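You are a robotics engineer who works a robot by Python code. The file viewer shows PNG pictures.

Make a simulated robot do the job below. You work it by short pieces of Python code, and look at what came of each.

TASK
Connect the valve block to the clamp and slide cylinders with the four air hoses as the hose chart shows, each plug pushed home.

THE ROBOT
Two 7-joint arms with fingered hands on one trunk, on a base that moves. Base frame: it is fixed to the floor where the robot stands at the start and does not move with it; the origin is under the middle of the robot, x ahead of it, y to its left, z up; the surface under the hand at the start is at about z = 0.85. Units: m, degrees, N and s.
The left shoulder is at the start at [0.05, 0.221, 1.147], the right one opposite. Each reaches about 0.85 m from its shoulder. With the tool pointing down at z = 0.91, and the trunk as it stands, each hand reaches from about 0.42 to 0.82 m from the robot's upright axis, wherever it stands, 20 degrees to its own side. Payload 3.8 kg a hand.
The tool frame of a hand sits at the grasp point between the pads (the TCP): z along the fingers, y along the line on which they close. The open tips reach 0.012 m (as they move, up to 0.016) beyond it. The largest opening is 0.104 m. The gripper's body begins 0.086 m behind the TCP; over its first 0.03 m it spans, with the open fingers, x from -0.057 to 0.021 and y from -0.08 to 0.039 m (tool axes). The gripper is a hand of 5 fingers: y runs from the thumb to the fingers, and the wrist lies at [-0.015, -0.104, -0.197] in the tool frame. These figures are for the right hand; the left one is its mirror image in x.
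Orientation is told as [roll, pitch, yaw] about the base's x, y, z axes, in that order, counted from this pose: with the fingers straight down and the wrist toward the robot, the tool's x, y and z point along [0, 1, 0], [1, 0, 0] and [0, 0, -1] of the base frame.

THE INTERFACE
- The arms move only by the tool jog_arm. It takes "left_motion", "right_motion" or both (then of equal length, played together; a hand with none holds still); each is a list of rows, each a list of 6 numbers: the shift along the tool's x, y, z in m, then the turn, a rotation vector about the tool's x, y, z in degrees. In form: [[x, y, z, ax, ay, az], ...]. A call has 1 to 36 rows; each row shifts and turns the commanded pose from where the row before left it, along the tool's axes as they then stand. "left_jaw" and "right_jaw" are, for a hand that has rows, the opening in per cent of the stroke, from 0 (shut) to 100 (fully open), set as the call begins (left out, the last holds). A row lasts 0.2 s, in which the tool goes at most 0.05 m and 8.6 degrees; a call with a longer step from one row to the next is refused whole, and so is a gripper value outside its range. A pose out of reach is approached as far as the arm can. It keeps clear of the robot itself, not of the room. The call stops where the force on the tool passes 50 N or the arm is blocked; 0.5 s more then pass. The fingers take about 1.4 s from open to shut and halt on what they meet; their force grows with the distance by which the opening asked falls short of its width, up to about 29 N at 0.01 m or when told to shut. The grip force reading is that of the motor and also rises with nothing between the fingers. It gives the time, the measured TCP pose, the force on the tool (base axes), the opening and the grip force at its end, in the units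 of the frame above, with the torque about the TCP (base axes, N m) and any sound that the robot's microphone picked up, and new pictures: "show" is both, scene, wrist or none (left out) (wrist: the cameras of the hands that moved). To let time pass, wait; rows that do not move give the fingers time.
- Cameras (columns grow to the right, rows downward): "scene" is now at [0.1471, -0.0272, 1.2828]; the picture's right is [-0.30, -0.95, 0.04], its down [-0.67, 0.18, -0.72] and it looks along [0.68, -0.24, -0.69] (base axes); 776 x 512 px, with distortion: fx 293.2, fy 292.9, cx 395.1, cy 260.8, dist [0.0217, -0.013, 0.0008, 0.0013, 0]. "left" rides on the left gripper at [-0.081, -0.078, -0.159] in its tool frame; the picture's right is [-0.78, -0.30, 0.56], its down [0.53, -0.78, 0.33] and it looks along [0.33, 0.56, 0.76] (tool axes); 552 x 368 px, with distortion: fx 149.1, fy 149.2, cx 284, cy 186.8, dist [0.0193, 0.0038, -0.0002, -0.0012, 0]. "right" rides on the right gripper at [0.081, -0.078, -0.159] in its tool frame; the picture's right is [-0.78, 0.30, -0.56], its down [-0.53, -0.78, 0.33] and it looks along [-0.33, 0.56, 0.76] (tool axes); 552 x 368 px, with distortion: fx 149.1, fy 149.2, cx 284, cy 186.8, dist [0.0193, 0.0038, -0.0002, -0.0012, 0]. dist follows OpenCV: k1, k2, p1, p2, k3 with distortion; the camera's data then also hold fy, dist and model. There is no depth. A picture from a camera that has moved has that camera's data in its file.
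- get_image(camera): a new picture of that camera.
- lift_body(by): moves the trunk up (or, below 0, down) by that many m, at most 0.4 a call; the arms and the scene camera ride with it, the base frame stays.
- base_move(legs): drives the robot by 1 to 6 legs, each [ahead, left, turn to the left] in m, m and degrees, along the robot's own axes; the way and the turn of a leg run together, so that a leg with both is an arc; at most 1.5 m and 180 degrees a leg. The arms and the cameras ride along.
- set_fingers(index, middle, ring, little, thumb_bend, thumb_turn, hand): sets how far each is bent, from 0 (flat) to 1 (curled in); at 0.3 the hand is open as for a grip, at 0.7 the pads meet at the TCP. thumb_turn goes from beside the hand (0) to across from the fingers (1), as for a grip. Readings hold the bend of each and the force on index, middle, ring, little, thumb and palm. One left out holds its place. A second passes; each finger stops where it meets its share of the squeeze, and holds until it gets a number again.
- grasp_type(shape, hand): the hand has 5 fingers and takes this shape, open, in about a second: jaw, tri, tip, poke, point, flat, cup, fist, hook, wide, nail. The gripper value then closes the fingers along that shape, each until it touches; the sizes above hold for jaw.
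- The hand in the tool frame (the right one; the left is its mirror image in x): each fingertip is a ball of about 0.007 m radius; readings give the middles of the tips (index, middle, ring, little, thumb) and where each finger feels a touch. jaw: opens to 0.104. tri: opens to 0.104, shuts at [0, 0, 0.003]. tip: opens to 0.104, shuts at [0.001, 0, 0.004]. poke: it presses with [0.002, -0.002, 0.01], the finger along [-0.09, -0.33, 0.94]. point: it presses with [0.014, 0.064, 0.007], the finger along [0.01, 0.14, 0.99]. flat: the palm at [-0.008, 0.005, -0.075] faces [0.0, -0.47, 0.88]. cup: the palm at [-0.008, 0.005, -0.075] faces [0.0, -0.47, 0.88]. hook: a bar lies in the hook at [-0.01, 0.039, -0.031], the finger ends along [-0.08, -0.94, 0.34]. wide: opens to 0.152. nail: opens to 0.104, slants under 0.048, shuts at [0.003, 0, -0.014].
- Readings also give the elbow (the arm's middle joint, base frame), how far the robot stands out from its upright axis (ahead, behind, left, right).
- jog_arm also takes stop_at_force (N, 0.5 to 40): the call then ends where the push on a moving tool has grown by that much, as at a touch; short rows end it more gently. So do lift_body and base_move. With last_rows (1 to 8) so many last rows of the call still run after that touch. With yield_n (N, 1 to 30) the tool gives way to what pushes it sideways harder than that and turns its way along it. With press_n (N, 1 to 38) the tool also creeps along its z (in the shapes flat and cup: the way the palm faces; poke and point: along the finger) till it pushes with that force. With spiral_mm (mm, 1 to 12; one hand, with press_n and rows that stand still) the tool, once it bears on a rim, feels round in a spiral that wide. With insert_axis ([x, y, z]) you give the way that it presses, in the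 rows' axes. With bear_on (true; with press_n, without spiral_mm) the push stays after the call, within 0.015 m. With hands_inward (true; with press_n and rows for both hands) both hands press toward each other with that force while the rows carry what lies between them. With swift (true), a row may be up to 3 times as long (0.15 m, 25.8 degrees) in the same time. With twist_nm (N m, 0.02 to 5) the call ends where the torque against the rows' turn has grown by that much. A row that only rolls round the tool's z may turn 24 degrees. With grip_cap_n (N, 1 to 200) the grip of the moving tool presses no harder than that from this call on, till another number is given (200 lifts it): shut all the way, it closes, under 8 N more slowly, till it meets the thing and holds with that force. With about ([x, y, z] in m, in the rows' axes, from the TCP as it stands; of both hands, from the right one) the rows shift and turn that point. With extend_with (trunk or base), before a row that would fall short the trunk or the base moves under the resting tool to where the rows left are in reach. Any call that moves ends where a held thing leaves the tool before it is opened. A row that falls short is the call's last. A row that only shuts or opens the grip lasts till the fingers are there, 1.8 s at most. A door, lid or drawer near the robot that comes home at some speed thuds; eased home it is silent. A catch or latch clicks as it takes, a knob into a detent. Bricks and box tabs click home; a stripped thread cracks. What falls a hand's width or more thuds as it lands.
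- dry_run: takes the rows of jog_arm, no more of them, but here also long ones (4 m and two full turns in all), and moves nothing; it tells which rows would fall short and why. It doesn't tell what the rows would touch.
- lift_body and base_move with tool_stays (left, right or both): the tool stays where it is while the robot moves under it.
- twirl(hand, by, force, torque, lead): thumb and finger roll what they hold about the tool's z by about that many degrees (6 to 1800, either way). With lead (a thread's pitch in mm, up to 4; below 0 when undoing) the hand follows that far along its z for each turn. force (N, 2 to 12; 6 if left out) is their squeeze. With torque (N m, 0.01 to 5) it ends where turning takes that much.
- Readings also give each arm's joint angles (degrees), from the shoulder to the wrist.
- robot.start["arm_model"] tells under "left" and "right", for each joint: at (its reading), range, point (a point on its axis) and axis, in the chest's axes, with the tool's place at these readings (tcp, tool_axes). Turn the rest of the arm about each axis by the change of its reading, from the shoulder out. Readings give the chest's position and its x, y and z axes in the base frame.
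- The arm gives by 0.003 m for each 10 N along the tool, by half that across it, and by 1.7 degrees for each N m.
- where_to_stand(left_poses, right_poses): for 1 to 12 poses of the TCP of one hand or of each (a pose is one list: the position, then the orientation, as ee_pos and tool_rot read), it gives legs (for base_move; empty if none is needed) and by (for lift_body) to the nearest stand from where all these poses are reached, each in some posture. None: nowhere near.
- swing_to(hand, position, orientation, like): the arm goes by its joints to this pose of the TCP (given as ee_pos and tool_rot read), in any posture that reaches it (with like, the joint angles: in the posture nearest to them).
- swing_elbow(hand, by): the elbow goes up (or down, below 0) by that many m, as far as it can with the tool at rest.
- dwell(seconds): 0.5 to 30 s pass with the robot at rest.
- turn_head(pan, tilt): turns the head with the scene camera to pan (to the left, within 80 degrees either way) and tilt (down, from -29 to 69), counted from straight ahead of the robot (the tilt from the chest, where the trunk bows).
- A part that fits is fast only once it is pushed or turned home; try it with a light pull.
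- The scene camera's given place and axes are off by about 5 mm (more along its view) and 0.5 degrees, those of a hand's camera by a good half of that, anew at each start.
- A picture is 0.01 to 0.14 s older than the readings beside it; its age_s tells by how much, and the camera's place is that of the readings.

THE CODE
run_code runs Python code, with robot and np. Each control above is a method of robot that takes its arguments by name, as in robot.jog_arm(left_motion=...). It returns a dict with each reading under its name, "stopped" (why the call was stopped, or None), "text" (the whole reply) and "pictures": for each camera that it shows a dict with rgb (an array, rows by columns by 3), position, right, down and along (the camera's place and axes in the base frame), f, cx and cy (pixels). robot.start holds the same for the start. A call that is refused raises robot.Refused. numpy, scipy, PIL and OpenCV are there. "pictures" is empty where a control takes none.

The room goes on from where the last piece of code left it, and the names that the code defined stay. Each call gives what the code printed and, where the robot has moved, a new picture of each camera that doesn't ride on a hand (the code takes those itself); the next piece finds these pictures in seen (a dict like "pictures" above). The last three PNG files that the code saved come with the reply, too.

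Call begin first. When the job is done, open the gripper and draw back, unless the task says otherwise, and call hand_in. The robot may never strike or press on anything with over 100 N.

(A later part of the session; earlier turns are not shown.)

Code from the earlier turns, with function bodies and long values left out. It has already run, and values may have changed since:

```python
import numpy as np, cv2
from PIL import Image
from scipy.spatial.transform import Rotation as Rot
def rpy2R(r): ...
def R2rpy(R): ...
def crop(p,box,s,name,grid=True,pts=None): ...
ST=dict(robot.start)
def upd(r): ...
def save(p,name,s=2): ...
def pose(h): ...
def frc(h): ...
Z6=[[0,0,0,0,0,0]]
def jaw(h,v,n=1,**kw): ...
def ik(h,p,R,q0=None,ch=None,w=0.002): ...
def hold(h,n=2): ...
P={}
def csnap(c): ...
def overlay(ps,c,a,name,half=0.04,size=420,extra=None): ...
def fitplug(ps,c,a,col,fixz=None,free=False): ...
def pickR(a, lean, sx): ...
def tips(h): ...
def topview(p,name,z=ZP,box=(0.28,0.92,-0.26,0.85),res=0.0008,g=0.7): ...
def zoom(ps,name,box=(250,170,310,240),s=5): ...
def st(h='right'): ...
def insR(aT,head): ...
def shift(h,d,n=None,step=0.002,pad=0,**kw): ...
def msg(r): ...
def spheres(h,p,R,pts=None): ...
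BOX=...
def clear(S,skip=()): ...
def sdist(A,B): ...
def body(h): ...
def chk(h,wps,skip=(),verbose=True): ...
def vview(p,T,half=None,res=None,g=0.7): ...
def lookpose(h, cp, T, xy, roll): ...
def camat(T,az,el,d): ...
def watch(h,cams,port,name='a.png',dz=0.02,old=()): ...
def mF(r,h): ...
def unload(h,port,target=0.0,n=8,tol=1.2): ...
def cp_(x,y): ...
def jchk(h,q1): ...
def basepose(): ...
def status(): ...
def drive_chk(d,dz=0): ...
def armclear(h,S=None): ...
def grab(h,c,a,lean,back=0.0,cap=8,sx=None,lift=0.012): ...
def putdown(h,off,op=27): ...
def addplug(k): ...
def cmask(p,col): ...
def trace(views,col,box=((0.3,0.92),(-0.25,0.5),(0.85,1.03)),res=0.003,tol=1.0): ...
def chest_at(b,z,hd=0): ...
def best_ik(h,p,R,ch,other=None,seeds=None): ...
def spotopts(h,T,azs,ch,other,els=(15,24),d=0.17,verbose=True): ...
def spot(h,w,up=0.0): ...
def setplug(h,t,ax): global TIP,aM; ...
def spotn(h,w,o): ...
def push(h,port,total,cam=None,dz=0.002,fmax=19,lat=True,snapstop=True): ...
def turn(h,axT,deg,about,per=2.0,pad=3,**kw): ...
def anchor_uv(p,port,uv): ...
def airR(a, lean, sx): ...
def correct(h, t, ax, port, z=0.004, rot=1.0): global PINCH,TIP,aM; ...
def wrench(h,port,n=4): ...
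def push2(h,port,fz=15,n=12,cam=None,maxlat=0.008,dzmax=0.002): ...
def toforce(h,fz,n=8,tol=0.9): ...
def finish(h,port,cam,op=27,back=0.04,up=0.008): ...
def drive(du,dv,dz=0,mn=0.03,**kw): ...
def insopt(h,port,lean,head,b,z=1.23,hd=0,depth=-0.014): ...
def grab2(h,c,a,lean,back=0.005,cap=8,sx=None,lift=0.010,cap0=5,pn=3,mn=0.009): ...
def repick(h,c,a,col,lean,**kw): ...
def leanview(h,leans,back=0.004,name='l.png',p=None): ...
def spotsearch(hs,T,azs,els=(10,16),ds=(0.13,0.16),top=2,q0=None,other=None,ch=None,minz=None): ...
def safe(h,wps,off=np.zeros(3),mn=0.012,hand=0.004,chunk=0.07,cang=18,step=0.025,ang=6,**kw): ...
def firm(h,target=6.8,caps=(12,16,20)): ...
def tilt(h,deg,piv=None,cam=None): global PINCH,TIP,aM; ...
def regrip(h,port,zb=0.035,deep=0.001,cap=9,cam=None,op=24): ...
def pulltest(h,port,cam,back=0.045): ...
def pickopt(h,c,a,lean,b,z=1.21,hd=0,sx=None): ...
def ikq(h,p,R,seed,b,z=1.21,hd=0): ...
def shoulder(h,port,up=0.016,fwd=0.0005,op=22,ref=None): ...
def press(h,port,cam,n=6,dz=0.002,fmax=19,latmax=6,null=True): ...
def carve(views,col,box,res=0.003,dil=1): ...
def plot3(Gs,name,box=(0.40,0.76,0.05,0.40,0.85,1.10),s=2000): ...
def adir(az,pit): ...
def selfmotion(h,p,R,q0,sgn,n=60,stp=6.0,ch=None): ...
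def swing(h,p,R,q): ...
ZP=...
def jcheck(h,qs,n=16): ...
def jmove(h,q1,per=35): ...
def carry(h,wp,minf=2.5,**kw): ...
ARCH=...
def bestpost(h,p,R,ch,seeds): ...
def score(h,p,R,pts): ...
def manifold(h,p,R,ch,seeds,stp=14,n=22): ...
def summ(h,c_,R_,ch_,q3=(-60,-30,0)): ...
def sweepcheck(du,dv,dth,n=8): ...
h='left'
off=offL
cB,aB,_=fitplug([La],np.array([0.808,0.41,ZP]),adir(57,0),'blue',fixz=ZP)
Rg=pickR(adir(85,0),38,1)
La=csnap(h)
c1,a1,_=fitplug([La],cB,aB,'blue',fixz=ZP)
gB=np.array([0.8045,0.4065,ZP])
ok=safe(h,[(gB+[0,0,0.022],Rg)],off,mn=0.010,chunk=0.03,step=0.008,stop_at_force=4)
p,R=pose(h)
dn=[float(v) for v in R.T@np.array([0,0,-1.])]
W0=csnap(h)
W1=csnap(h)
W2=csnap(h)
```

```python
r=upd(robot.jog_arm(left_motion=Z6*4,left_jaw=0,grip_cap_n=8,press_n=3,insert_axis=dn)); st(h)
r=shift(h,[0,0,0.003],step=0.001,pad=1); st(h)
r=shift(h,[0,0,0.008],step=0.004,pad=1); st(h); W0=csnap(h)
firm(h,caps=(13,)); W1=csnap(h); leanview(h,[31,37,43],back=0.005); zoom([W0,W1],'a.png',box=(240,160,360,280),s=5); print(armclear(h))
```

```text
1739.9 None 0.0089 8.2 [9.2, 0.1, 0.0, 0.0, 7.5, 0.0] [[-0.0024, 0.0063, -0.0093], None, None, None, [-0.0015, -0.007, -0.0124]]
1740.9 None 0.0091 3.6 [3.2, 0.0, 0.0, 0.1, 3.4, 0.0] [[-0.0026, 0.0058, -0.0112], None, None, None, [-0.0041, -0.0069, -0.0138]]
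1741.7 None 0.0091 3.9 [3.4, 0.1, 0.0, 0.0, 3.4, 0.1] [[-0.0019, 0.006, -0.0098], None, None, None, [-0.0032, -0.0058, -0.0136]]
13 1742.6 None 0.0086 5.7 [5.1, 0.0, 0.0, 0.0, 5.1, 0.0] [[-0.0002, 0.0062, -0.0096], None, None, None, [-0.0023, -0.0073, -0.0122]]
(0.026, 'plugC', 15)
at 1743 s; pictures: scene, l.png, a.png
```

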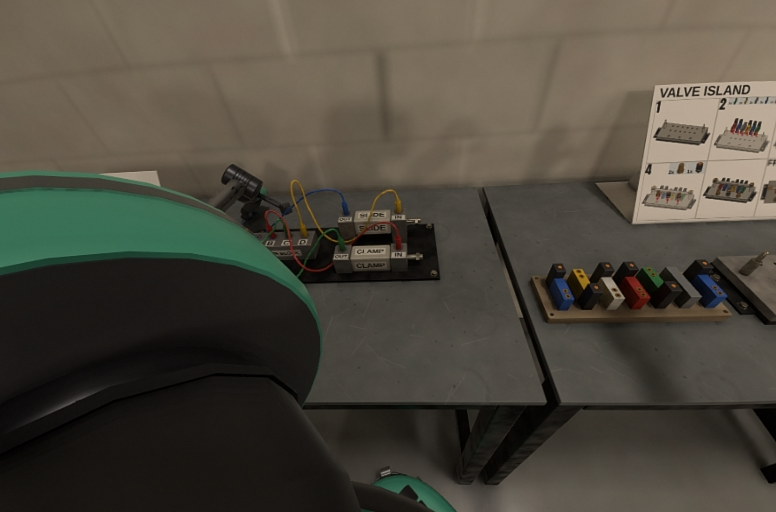

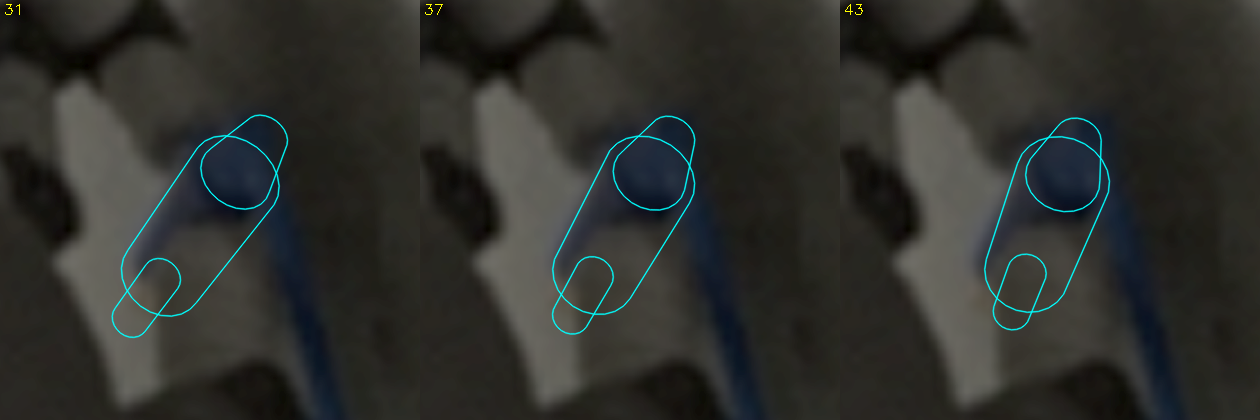

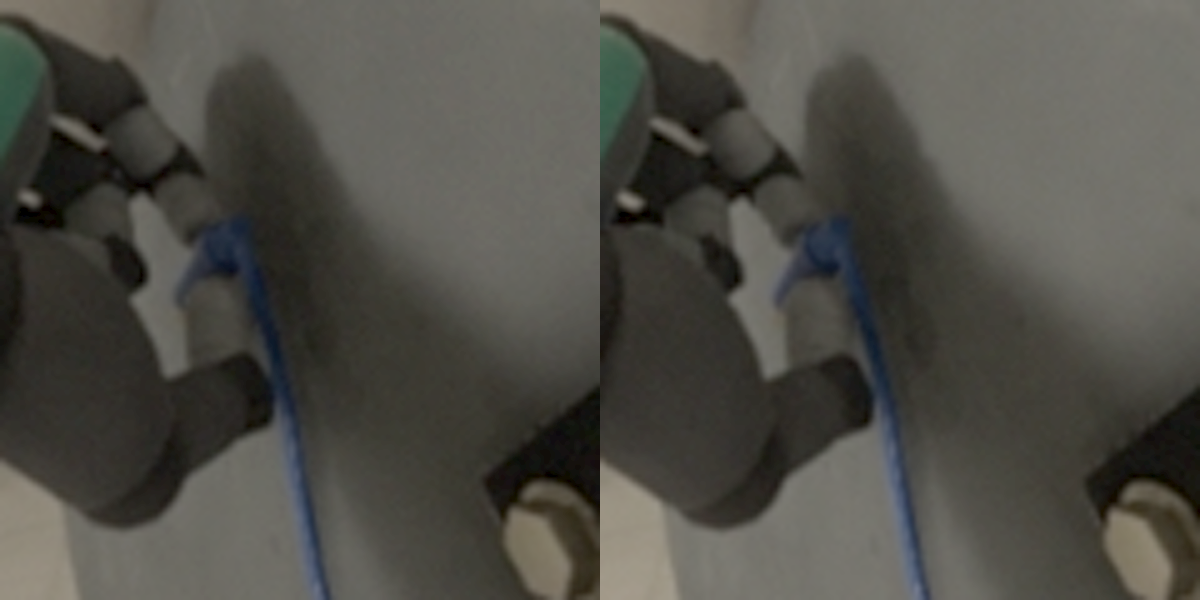

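```python
l_=np.radians(37); aM=np.array([np.cos(l_),0,np.sin(l_)]); PINCH=np.array([-0.002,-0.001,-0.011]); TIP=PINCH+aM*0.032
tgt=P['A']; T=tgt+[0,0,0.02]
wp=[([0.82,0.40,0.925],rpy2R([30,0,8])),([0.795,0.365,0.965],rpy2R([2,0,32])),([0.745,0.33,0.99],rpy2R([-22,0,50])),([0.70,0.31,1.0],rpy2R([-38,0,60]))]
BOX.update(ARCH)
for i in range(1,5): chk(h,[(np.array(w[0])-w[1]@PINCH,w[1]) for w in wp[:i]],skip=('table',))
for k in ARCH: BOX.pop(k)
for b,hd_ in [((-0.035,0.02),0),((0.0,-0.05),0),((-0.01,-0.02),-12)]:
  ch_=chest_at(b,1.21,hd_)
  for head in (-22,-28,-34):
    out=[]
    for ln,dp in ((35,0.0),(35,-0.006),(46,-0.01),(46,0.008)):
        l2=np.radians(ln); a2=np.array([np.cos(l2),0,np.sin(l2)]); R_=insR(a2,head); p_=tgt+[0,0,dp]-R_@(PINCH+a2*0.032)
        q,e1,e2,pts=ik(h,p_,R_,[32,31,-24,88,2,-48,108],ch_); cl=clear(spheres(h,p_,R_,pts)[1:]); out.append((cl['chart'],cl['plugB'],cl['valve'][0]))
    print(b,hd_,head,out)
```

```text
chk [('archB', (-0.004, 15)), ('archR2', (0.03, 15)), ('chart', (0.032, 18))] arm-arm 0.502 ikerr 0.0 q [  6.  66.  23.  51.  22. -60.   7.] | every row is in reach
chk [('archB', (-0.004, 15)), ('archR2', (0.03, 15)), ('chart', (0.032, 18))] arm-arm 0.5 ikerr 0.0 q [  3.  59.  44.  65.  22. -76.  29.] | every row is in reach
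chk [('archB', (-0.004, 15)), ('archR2', (0.03, 15)), ('chart', (0.03, 19))] arm-arm 0.483 ikerr 0.0 q [ -0.  39.  61.  94.  15. -83.  49.] | every row is in reach
chk [('archB', (-0.004, 15)), ('archR2', (0.015, 3)), ('chart', (0.03, 19))] arm-arm 0.461 ikerr 0.0 q [ -0.  23.  67. 113.  11. -80.  60.] | every row is in reach
(-0.035, 0.02) 0 -22 [((0.032, 12), (0.002, 2), 0.007), ((0.032, 12), (0.002, 2), 0.002), ((0.037, 12), (0.001, 2), 0.007), ((0.036, 11), (0.003, 2), 0.024)]
(-0.035, 0.02) 0 -28 [((0.017, 12), (0.006, 1), 0.008), ((0.017, 12), (0.006, 1), 0.003), ((0.024, 12), (0.005, 1), 0.008), ((0.024, 12), (0.006, 1), 0.025)]
(-0.035, 0.02) 0 -34 [((0.002, 12), (0.008, 1), 0.01), ((0.002, 12), (0.008, 1), 0.005), ((0.01, 12), (0.007, 1), 0.01), ((0.011, 12), (0.008, 1), 0.026)]
(0.0, -0.05) 0 -22 [((0.032, 12), (0.002, 2), 0.007), ((0.032, 12), (0.002, 2), 0.002), ((0.037, 12), (0.001, 2), 0.007), ((0.036, 11), (0.003, 2), 0.024)]
(0.0, -0.05) 0 -28 [((0.017, 12), (0.006, 1), 0.008), ((0.017, 12), (0.006, 1), 0.003), ((0.024, 12), (0.005, 1), 0.008), ((0.024, 12), (0.006, 1), 0.025)]
(0.0, -0.05) 0 -34 [((0.002, 12), (0.008, 1), 0.01), ((0.002, 12), (0.008, 1), 0.005), ((0.01, 12), (0.007, 1), 0.01), ((0.011, 12), (0.008, 1), 0.026)]
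(-0.01, -0.02) -12 -22 [((0.032, 12), (0.002, 2), 0.007), ((0.032, 12), (0.002, 2), 0.002), ((0.037, 12), (0.001, 2), 0.007), ((0.036, 11), (0.003, 2), 0.024)]
(-0.01, -0.02) -12 -28 [((0.017, 12), (0.006, 1), 0.008), ((0.017, 12), (0.006, 1), 0.003), ((0.024, 12), (0.005, 1), 0.008), ((0.024, 12), (0.006, 1), 0.025)]
(-0.01, -0.02) -12 -34 [((0.002, 12), (0.008, 1), 0.01), ((0.002, 12), (0.008, 1), 0.005), ((0.01, 12), (0.007, 1), 0.01), ((0.011, 12), (0.008, 1), 0.026)]
at 1743 s; pictures: scene
```

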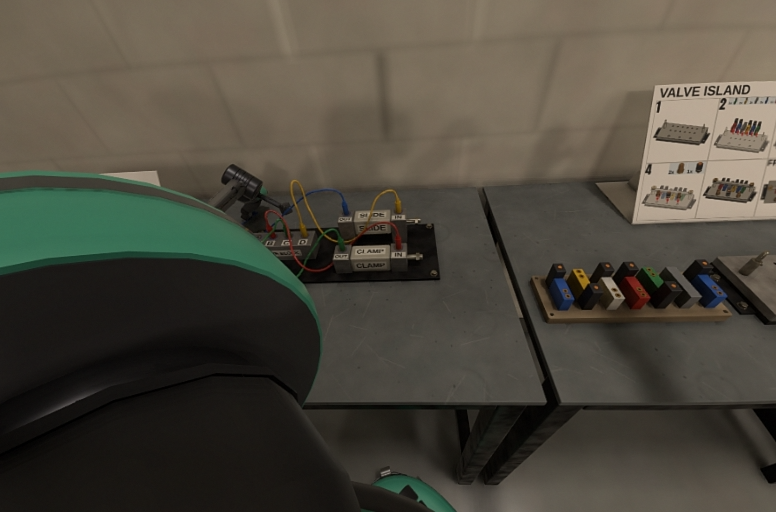

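```python
Ls=[]
for w in wp[:3]:
    ok=safe(h,[w],PINCH,mn=0.012,chunk=0.04,cang=12,step=0.014,ang=5); tc=ST[h+'_touch']; print('   ',ok,ST[h+'_opening'],tc[0],tc[4],np.round(frc(h),1)); Ls.append(csnap(h))
    if not ok or min(ST[h+'_finger forces'][0],ST[h+'_finger forces'][4])<2.5: break
zoom(Ls,'a.png',box=(210,140,400,368),s=2); leanview(h,[31,37,43],back=0.005); crop(csnap('scene'),(180,110,420,300),4,'b.png')
```

```text
left p [0.8195 0.3997 0.9245] [29.7  0.2  7.8] q [6.1, 65.9, 23.0, 51.3, 22.5, -59.5, 6.9] clr (0.038, 'chart', 18) 0.503 ff [4.9, 0.0, 0.0, 0.1, 5.0, 0.0]
    True 0.0086 [-0.0016, 0.0059, -0.0106] [-0.0024, -0.0066, -0.012] [-0.2  0.3  0. ]
left p [0.7963 0.3649 0.965 ] [ 1.8  0.2 31.9] q [3.2, 59.3, 44.1, 64.4, 22.6, -76.0, 28.7] clr (0.035, 'chart', 19) 0.5 ff [5.0, 0.0, 0.0, 0.1, 5.0, 0.0]
    True 0.0086 [-0.0006, 0.0059, -0.0095] [-0.0017, -0.0071, -0.0114] [ 0.   0.1 -0.3]
left p [0.745  0.3308 0.9909] [-21.9   0.2  50. ] q [-1.9, 40.0, 61.2, 93.5, 16.5, -83.2, 50.0] clr (0.035, 'chart', 14) 0.484 ff [5.5, 0.1, 0.1, 0.0, 5.3, 0.0]
    True 0.0087 [-0.001, 0.006, -0.0104] [-0.0007, -0.0066, -0.0122] [ 0.3  0.9 -0.7]
at 1751 s; pictures: scene, a.png, l.png, b.png
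```

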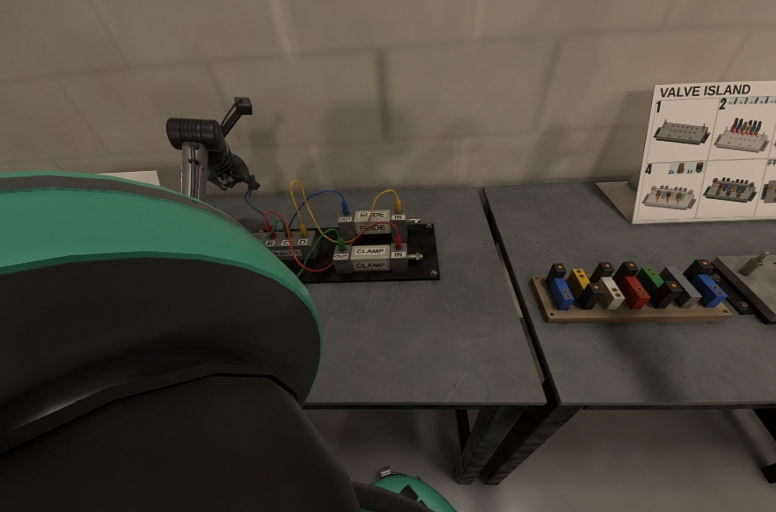

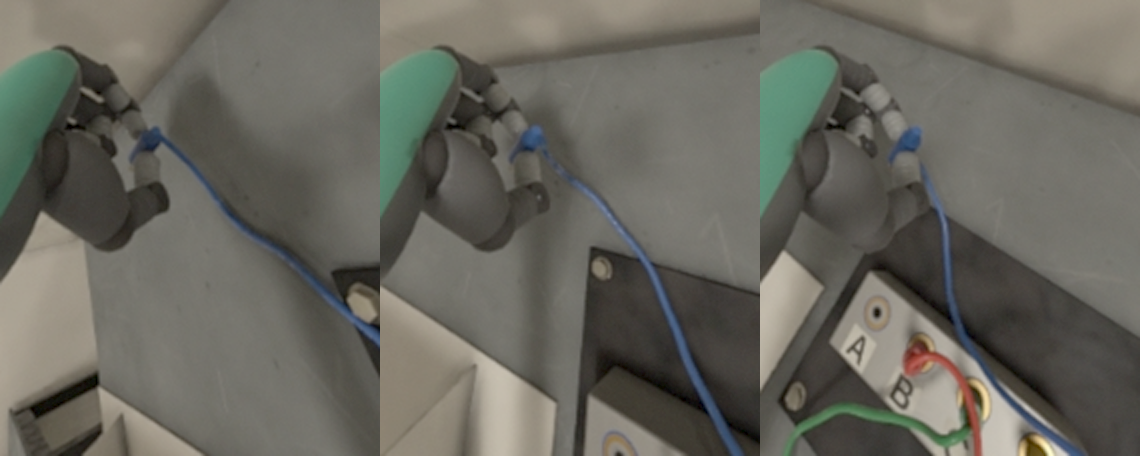

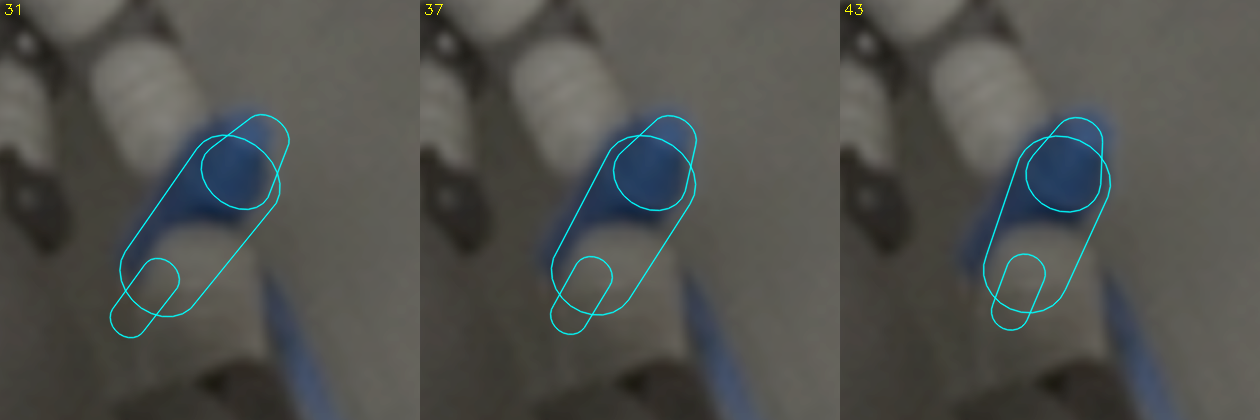

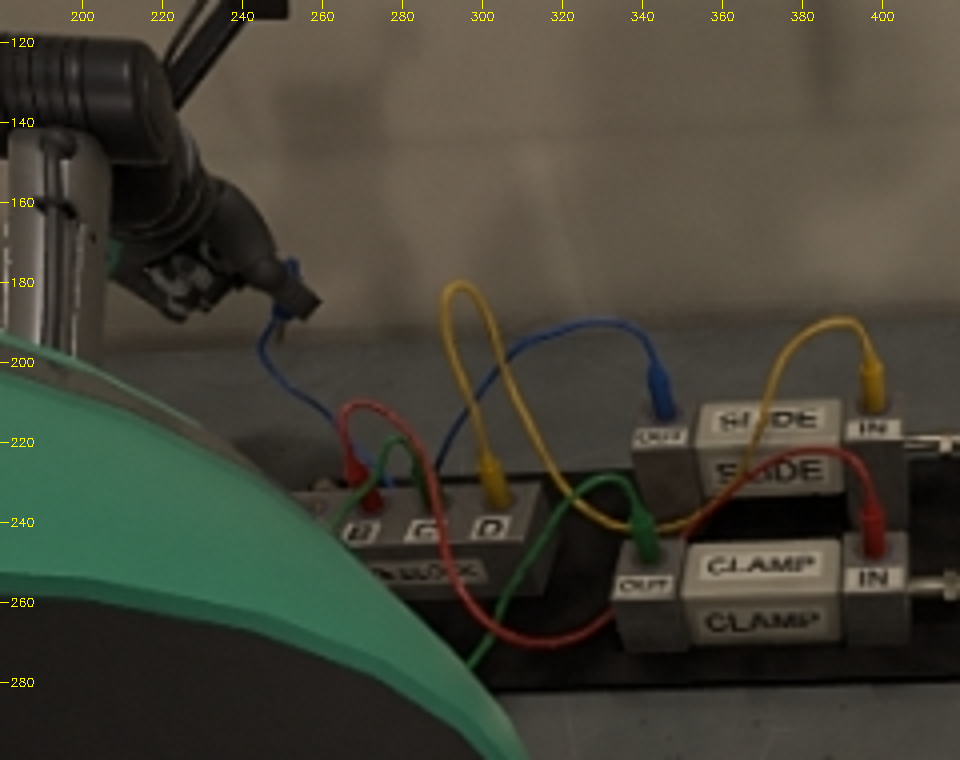

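```python
def simbase(b,hd_):
    ch_=chest_at(b,1.21,hd_); p,R=pose('left'); q,e1,e2,pts=ik('left',p,R,None,ch_); print(b,hd_,np.round(q),round(e1,4),list(clear(spheres('left',p,R,pts)).items())[:2])
for b,hd_ in [((0.005,-0.025),-30),((0.0,-0.03),-15),((-0.005,-0.03),0)]: simbase(b,hd_)
# right arm only: check its sweep
b,hd_=basepose(); B=body('right'); o=np.r_[b,0]
for t in (0.25,0.5,0.75,1):
    Rz=Rot.from_euler('z',44*t,degrees=True).as_matrix(); S_=B.copy(); S_[:,:3]=(B[:,:3]-o)@Rz.T+o+[-0.014*t,-0.009*t,0]
    print(t,list(clear(S_).items())[0],round(sdist(S_,body('left')),3))
```

```text
(0.005, -0.025) -30 [ 21.  41.  32.  85.  12. -81.  53.] 0.0 [('chart', (0.035, 14)), ('plugB', (0.072, 3))]
(0.0, -0.03) -15 [ 48.  25.  16.  69.  -2. -76.  46.] 0.0 [('chart', (0.035, 14)), ('plugB', (0.072, 3))]
(-0.005, -0.03) 0 [ 68.   7.  12.  42. -15. -64.  45.] 0.0 [('chart', (0.035, 14)), ('plugB', (0.072, 3))]
0.25 ('other', (0.169, 15)) 0.473
0.5 ('other', (0.155, 15)) 0.431
0.75 ('other', (0.156, 15)) 0.376
1 ('other', (0.182, 15)) 0.311
at 1751 s; pictures: none, as the robot has not moved
```

```python
def basego(b1,hd1,**kw):
    b,hd_=basepose(); d=np.array(b1)-b; t=np.radians((hd_+hd1)/2)
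    leg=[float(np.cos(t)*d[0]+np.sin(t)*d[1]),float(-np.sin(t)*d[0]+np.cos(t)*d[1]),float(hd1-hd_)]
    r=upd(robot.base_move(legs=[leg],**kw)); print(r['stopped'],msg(r),basepose()); return r
for b,hd_ in [((0.003,-0.022),-30),((-0.002,-0.022),-15),((-0.008,-0.02),-2)]:
    r=basego(b,hd_,tool_stays='left'); p,R=pose(h); print('   ',p+R@PINCH,ST['left_joint angles'],armclear(h),ST['left_opening'],ST['left_finger forces'])
    if r['stopped'] or armclear(h)[0]<0.015: break
r=upd(robot.turn_head(pan=10,tilt=42)); status()
crop(csnap('scene'),(230,110,470,300),4,'b.png'); leanview(h,[31,37,43],back=0.005)
```

```text
None  (array([ 0.0042, -0.0226]), -30.6)
    [0.746  0.3282 0.9897] [18.1, 44.8, 29.6, 85.4, 16.2, -80.2, 57.2] (0.035, 'chart', 14) 0.0087 [5.4, 0.0, 0.0, 0.0, 5.4, 0.0]
None  (array([-0.0037, -0.0215]), -14.800000000000004)
    [0.7468 0.3285 0.9895] [46.2, 34.0, 1.6, 69.5, 9.9, -75.6, 56.9] (0.035, 'chart', 14) 0.0087 [5.4, 0.0, 0.0, 0.0, 5.5, 0.0]
None  (array([-0.0089, -0.0162]), -2.5)
    [0.7474 0.3285 0.9894] [64.6, 18.1, -10.3, 47.3, 4.3, -67.0, 55.5] (0.036, 'chart', 14) 0.0087 [5.4, 0.0, 0.0, 0.1, 5.3, 0.0]
base (array([-0.0089, -0.0162]), -2.5) chest [-0.0129 -0.018   1.209 ] [-0.281, 0.175]
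left [0.7493 0.3284 0.978 ] [-22.   1.  50.] [64.6, 18.1, -10.3, 47.4, 4.3, -67.0, 55.5] [('chart', (0.036, 14)), ('plugB', (0.072, 3)), ('plugC', (0.086, 3))]
right [ 0.6275 -0.1164  1.2017] [-84. -23.  89.] [69.4, 50.4, -62.0, 108.2, -0.6, -14.9, 6.9] [('other', (0.182, 15)), ('table', (0.221, 20)), ('plugCI', (0.229, 15))]
arm-arm 0.316
at 1760 s; pictures: scene, b.png, l.png
```

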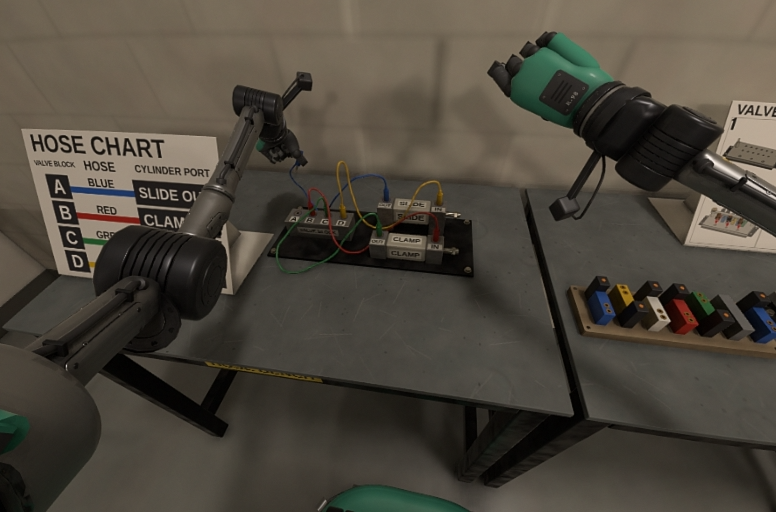

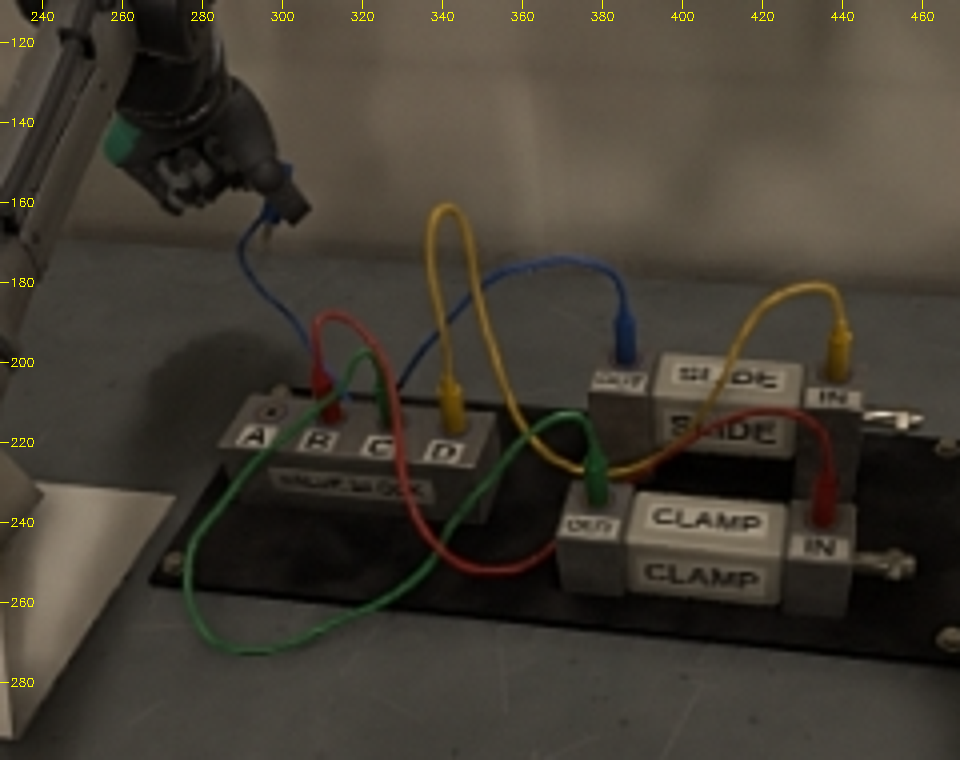

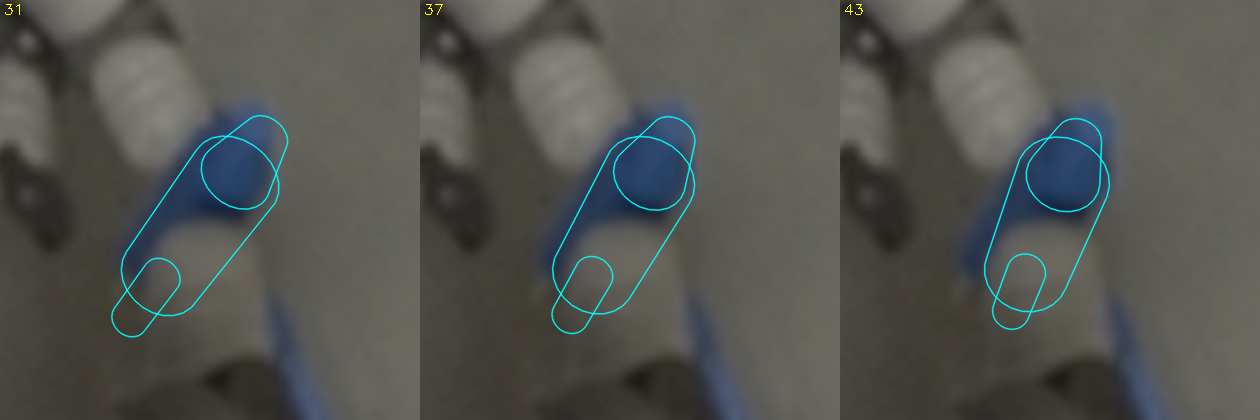

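```python
p,R=pose(h); Tp=p+R@PINCH
BOX.update(ARCH); best=None
for az,el,d in [(-125,12,0.28),(-120,14,0.30),(-130,10,0.28),(-115,12,0.30)]:
    w=lookpose('right',camat(Tp,az,el,d),Tp,(-0.8,-0.8),-25); print(az,w[0],np.round(R2rpy(w[1])))
    c_,ok=chk('right',[w])
    if ok and c_>0.015 and best is None: best=w
for k in ARCH: BOX.pop(k)
if best is not None:
    Wr=spot('right',best); save(Wr,'a.png',2)
    Image.fromarray(vview(Wr,Tp+[0,0,-0.02],0.06,0.00015)).save('b.png')
```

```text
-125 [0.7525 0.1525 1.1431] [-86. -25.  92.]
chk [('archY', (0.026, 15)), ('archG', (0.039, 15)), ('archY2', (0.052, 15))] arm-arm 0.026 ikerr 0.0 q [ 71. -22. -30.  30. -25.   8. -23.] | every row is in reach
-120 [0.761  0.1415 1.1528] [-85. -23.  96.]
chk [('archY', (0.025, 15)), ('archG', (0.058, 15)), ('archR', (0.066, 15))] arm-arm 0.04 ikerr 0.0 q [ 78. -16. -49.  26. -14.  12. -11.] | every row is in reach
-130 [0.7337 0.1486 1.1381] [-87. -26.  88.]
chk [('archG', (0.029, 15)), ('archY', (0.043, 15)), ('archY2', (0.058, 15))] arm-arm 0.028 ikerr 0.0001 q [ 70. -13. -57.  43. -81. -14.  57.] | every row is in reach
-115 [0.7749 0.1384 1.1473] [-86. -25. 102.]
chk [('archY', (0.008, 15)), ('archR', (0.053, 15)), ('archG', (0.055, 15))] arm-arm 0.05 ikerr 0.0114 q [ 84. -19. -53.  11.  -6.  25. -11.] | right hand would fall short: row 3 (row 3: the arm is stretched; short by 0.014 m and 1.0 degrees; the last pose is in reach with the trunk moved by -0.05 m; with extend_with the robot looks for a place from which the rows are in reach)
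right p [0.7508 0.1536 1.1441] [-86.4 -25.1  91.9] q [68.9, -23.7, -23.8, 30.4, -37.5, 8.9, -17.3] clr (0.071, 'plugCO', 15) 0.025 ff [0.1, 0.1, 0.0, 0.0, 0.1, 0.0]
at 1766 s; pictures: scene, a.png, b.png
```

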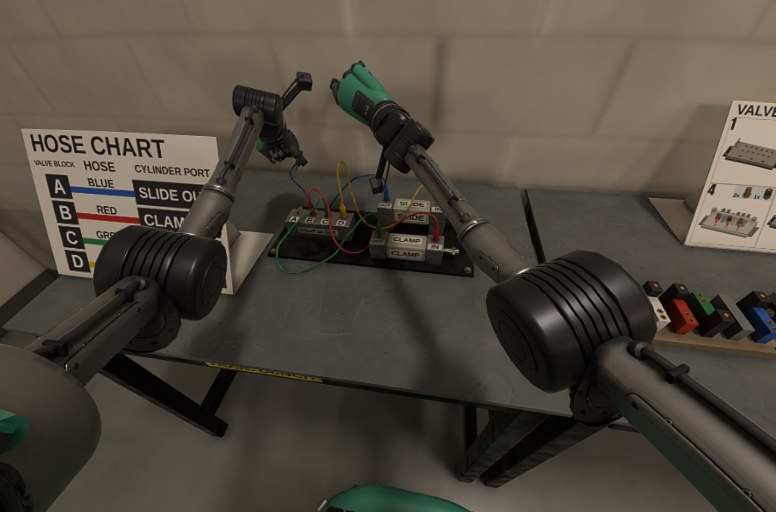

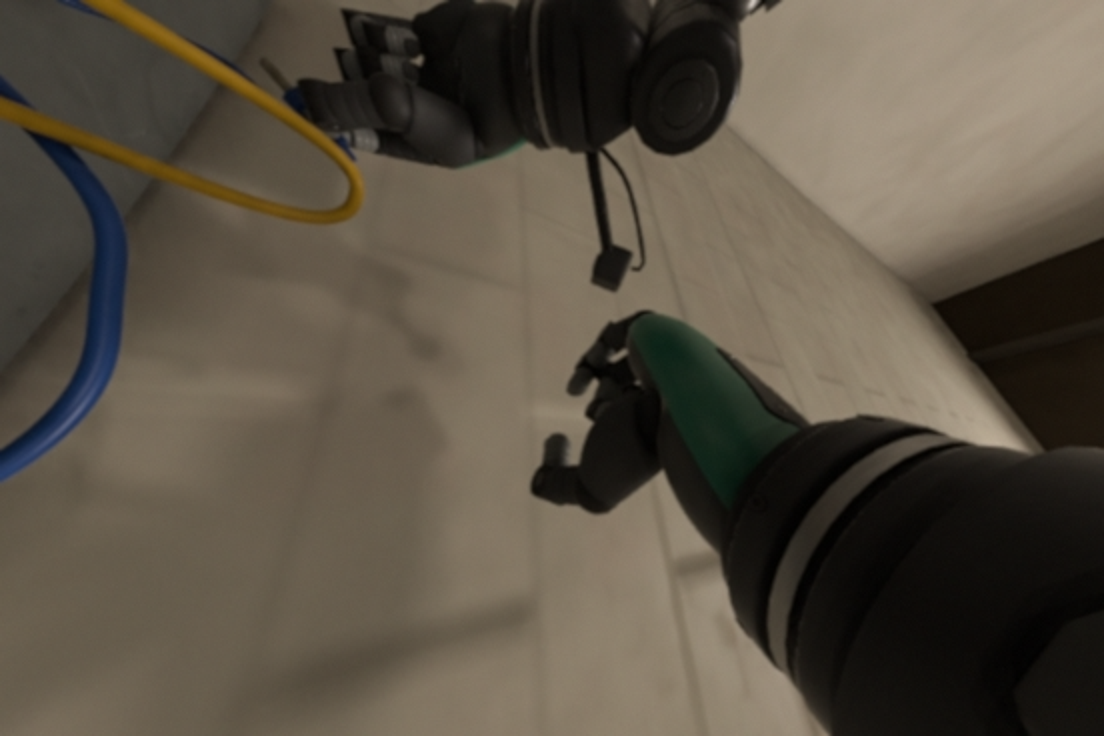

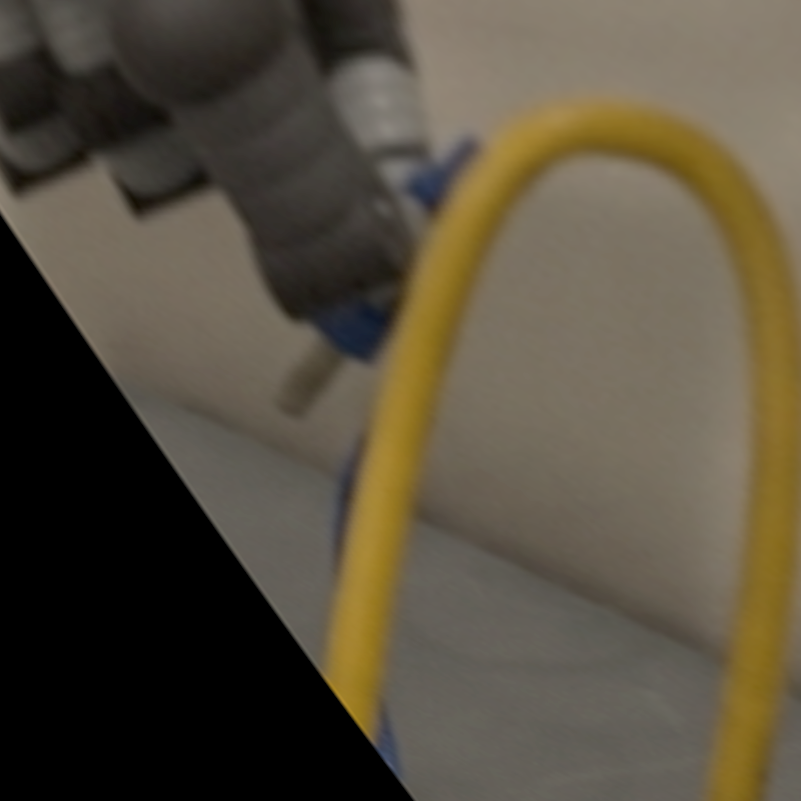

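```python
safe('right',[([0.68,0.08,1.16],None)],mn=0.015,step=0.025)
l_=np.radians(35); aM=np.array([np.cos(l_),0,np.sin(l_)]); TIP=PINCH+aM*0.032+[0,0.0005,0]; Rf=insR(aM,-29)
wq=[([0.70,0.318,0.975],rpy2R([-40,0,60])),(tgt+[0.015,0,0.026]-Rf@(TIP-PINCH),Rf),(tgt+[0,0,0.015]-Rf@(TIP-PINCH),Rf)]
BOX.update(ARCH)
for i in (1,2,3): chk(h,[(np.array(w[0])-w[1]@PINCH,w[1]) for w in wq[:i]])
for k in ARCH: BOX.pop(k)
Ls=[];Ss=[]
for w in wq:
    ok=safe(h,[w],PINCH,mn=0.008,chunk=0.035,cang=12,step=0.012,ang=5,stop_at_force=4); tc=ST[h+'_touch']; print('   ',ok,ST[h+'_opening'],tc[0],tc[4],np.round(frc(h),1)); Ls.append(csnap(h)); Ss.append(csnap('scene'))
    if not ok or min(ST[h+'_finger forces'][0],ST[h+'_finger forces'][4])<2.5: break
zoom(Ls,'a.png',box=(240,160,360,290),s=4); leanview(h,[31,37,43],back=0.005); crop(Ss[-1],(190,130,430,320),4,'b.png')
```

```text
right p [0.6804 0.0785 1.161 ] [-86.4 -24.9  91.9] q [63.2, 9.9, -57.6, 79.3, -23.6, -15.6, 5.2] clr (0.113, 'other', 20) 0.115 ff [0.0, 0.0, 0.0, 0.0, 0.0, 0.0]
chk [('archR2', (-0.01, 3)), ('chart', (0.021, 14)), ('plugB', (0.031, 3))] arm-arm 0.108 ikerr 0.0 q [ 40.  18.  -1.  79.  -0. -65.  73.] | every row is in reach
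chk [('archR2', (-0.011, 3)), ('plugB', (0.012, 3)), ('chart', (0.015, 13))] arm-arm 0.108 ikerr 0.0 q [ 24.  16.   6.  92.   2. -51.  79.] | every row is in reach
chk [('archR2', (-0.011, 3)), ('plugB', (0.009, 2)), ('chart', (0.015, 13))] arm-arm 0.108 ikerr 0.0 q [ 21.  15.   7.  95.   2. -51.  79.] | every row is in reach
left p [0.6995 0.318  0.9725] [-39.5   0.1  59.9] q [39.9, 18.5, -2.0, 79.0, 0.6, -64.9, 74.1] clr (0.025, 'chart', 13) 0.112 ff [5.5, 0.0, 0.0, 0.0, 5.3, 0.1]
    True 0.0087 [-0.0011, 0.0054, -0.0105] [-0.001, -0.0068, -0.0119] [-0.4 -0.3 -0.6]
left p [0.6627 0.3156 0.9639] [-54.8   0.1  61. ] q [24.2, 17.1, 4.4, 92.6, 2.4, -52.1, 81.0] clr (0.015, 'chart', 13) 0.149 ff [5.4, 0.0, 0.1, 0.0, 5.3, 0.1]
    True 0.0087 [-0.0001, 0.006, -0.0102] [-0.0008, -0.0069, -0.0116] [-0.4 -0.7 -0.1]
left p [0.6478 0.3173 0.9492] [-55.1  -0.1  61. ] q [20.2, 16.8, 5.4, 95.2, 2.2, -50.4, 81.3] clr (0.015, 'chart', 13) 0.161 ff [5.4, 0.0, 0.1, 0.0, 5.3, 0.0]
    True 0.0087 [-0.0014, 0.0061, -0.0104] [-0.0015, -0.0062, -0.012] [-0.4 -0.8  0. ]
at 1776 s; pictures: scene, a.png, l.png, b.png
```

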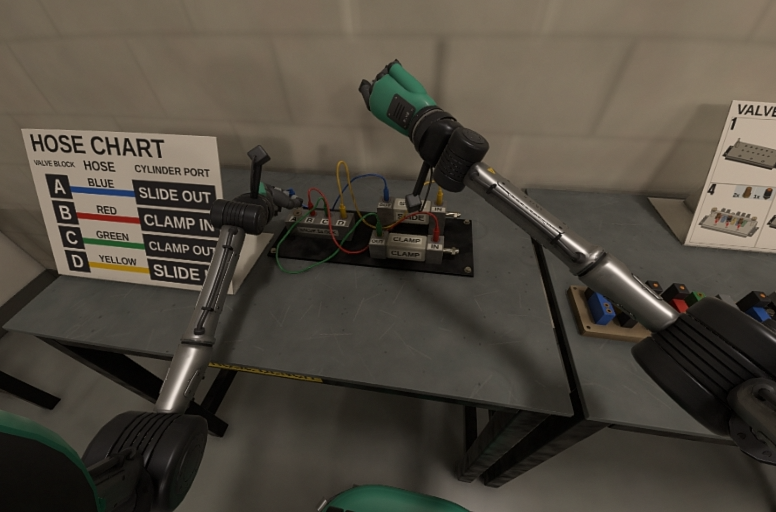

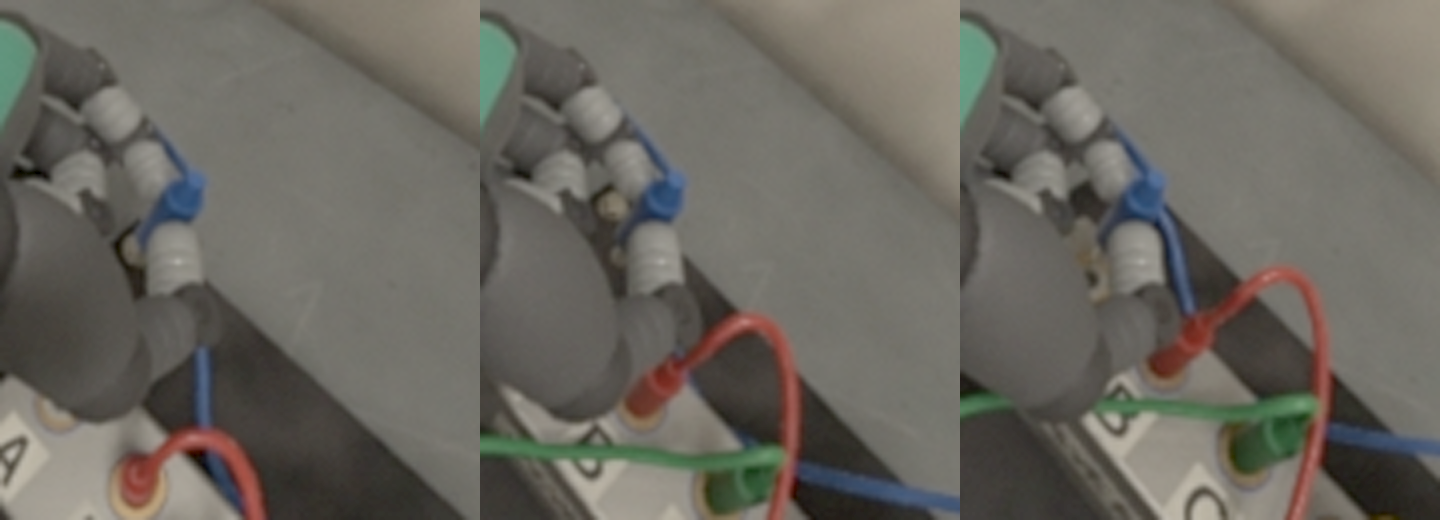

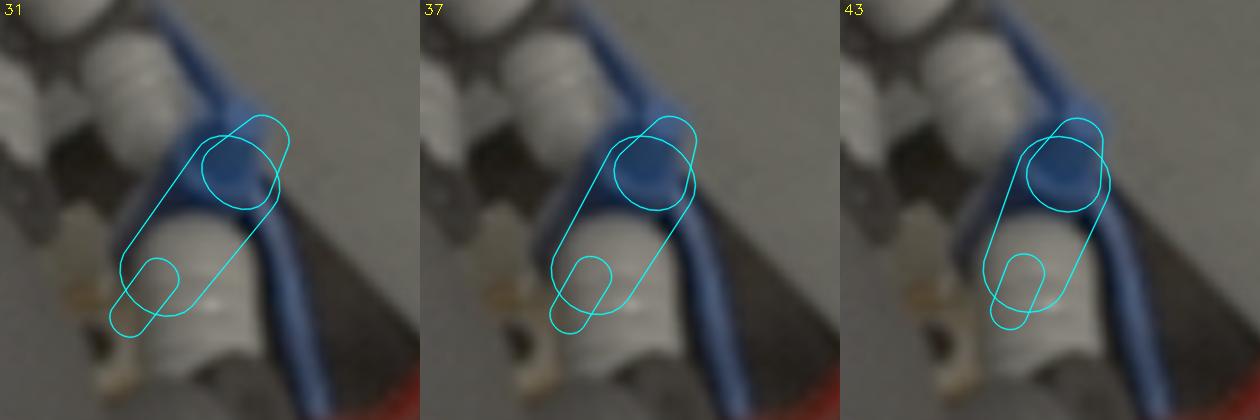

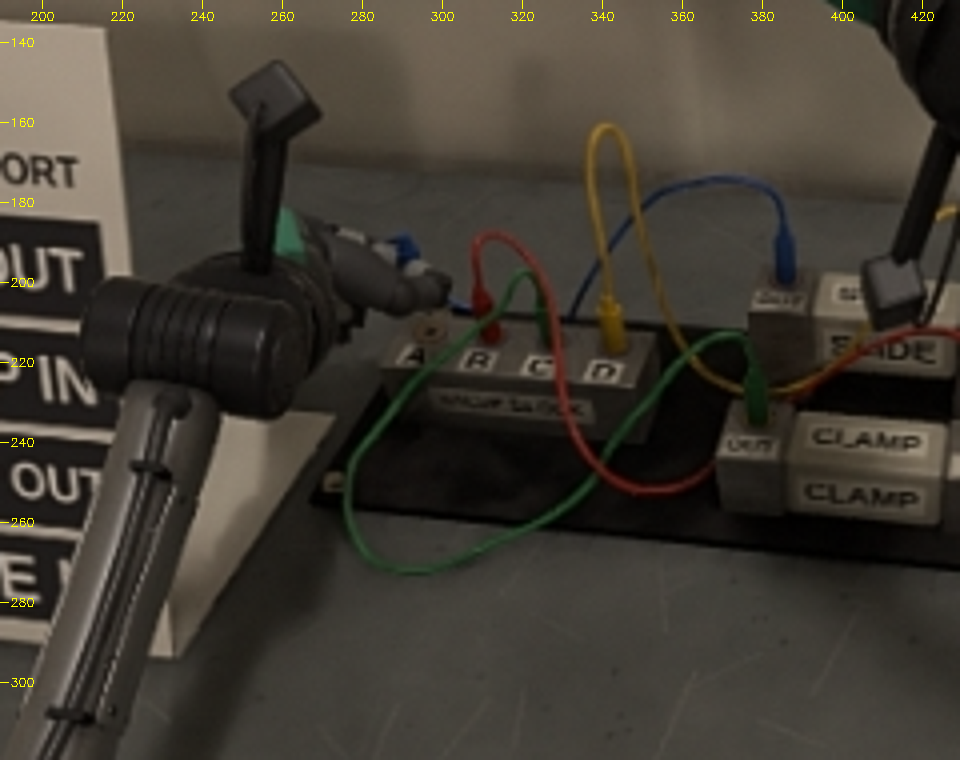

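```python
BOX.update(ARCH); best=None
for az,el,d,xy in [(-130,20,0.26,(-1.0,-0.8)),(-126,20,0.27,(-1.0,-0.8)),(-135,20,0.27,(-1.0,-0.8))]:
    w=lookpose('right',camat(T,az,el,d),T,xy,-25); print(az,w[0],np.round(R2rpy(w[1])))
    c_,ok=chk('right',[(w[0]+[0,0,0.04],w[1]),w])
    if ok and c_>0.012 and best is None: best=w
for k in ARCH: BOX.pop(k)
if best is not None:
    spot('right',best,up=0.04); st(h)
    W=watch(h,['right','left'],tgt); save(W[0],'b.png',2)
```

```text
-130 [0.6594 0.1721 1.1018] [-84. -23.  89.]
chk [('archY2', (0.032, 3)), ('archG', (0.056, 15)), ('archB', (0.073, 3))] arm-arm 0.057 ikerr 0.0 q [ 57.  -8. -56.  67. -41. -19.   8.] | every row is in reach
-126 [0.6639 0.1656 1.1052] [-84. -23.  93.]
chk [('archY2', (0.038, 2)), ('archG', (0.05, 15)), ('archB', (0.073, 3))] arm-arm 0.068 ikerr 0.0 q [ 58.  -5. -56.  67. -34. -14.   5.] | every row is in reach
-135 [0.6401 0.1651 1.1052] [-84. -23.  84.]
chk [('archY2', (0.039, 2)), ('archG', (0.078, 15)), ('archY', (0.08, 3))] arm-arm 0.051 ikerr 0.0 q [ 56.  -6. -60.  73. -41. -30.   9.] | every row is in reach
right p [0.659  0.1715 1.102 ] [-83.7 -22.8  88.2] q [62.9, -4.0, -65.7, 67.1, -42.3, -23.9, 20.7] clr (0.098, 'plugCO', 15) 0.057 ff [0.0, 0.0, 0.0, 0.0, 0.0, 0.1]
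1779.4 None 0.0087 5.5 [5.3, 0.0, 0.1, 0.1, 5.2, 0.1] [[-0.0003, 0.0059, -0.0103], None, None, None, [-0.0005, -0.0069, -0.0122]]
model tip-port [-0.   1.3 12.7] axis [ 0.0024  0.0007 -1.    ]
at 1779 s; pictures: scene, a.png, b.png
```

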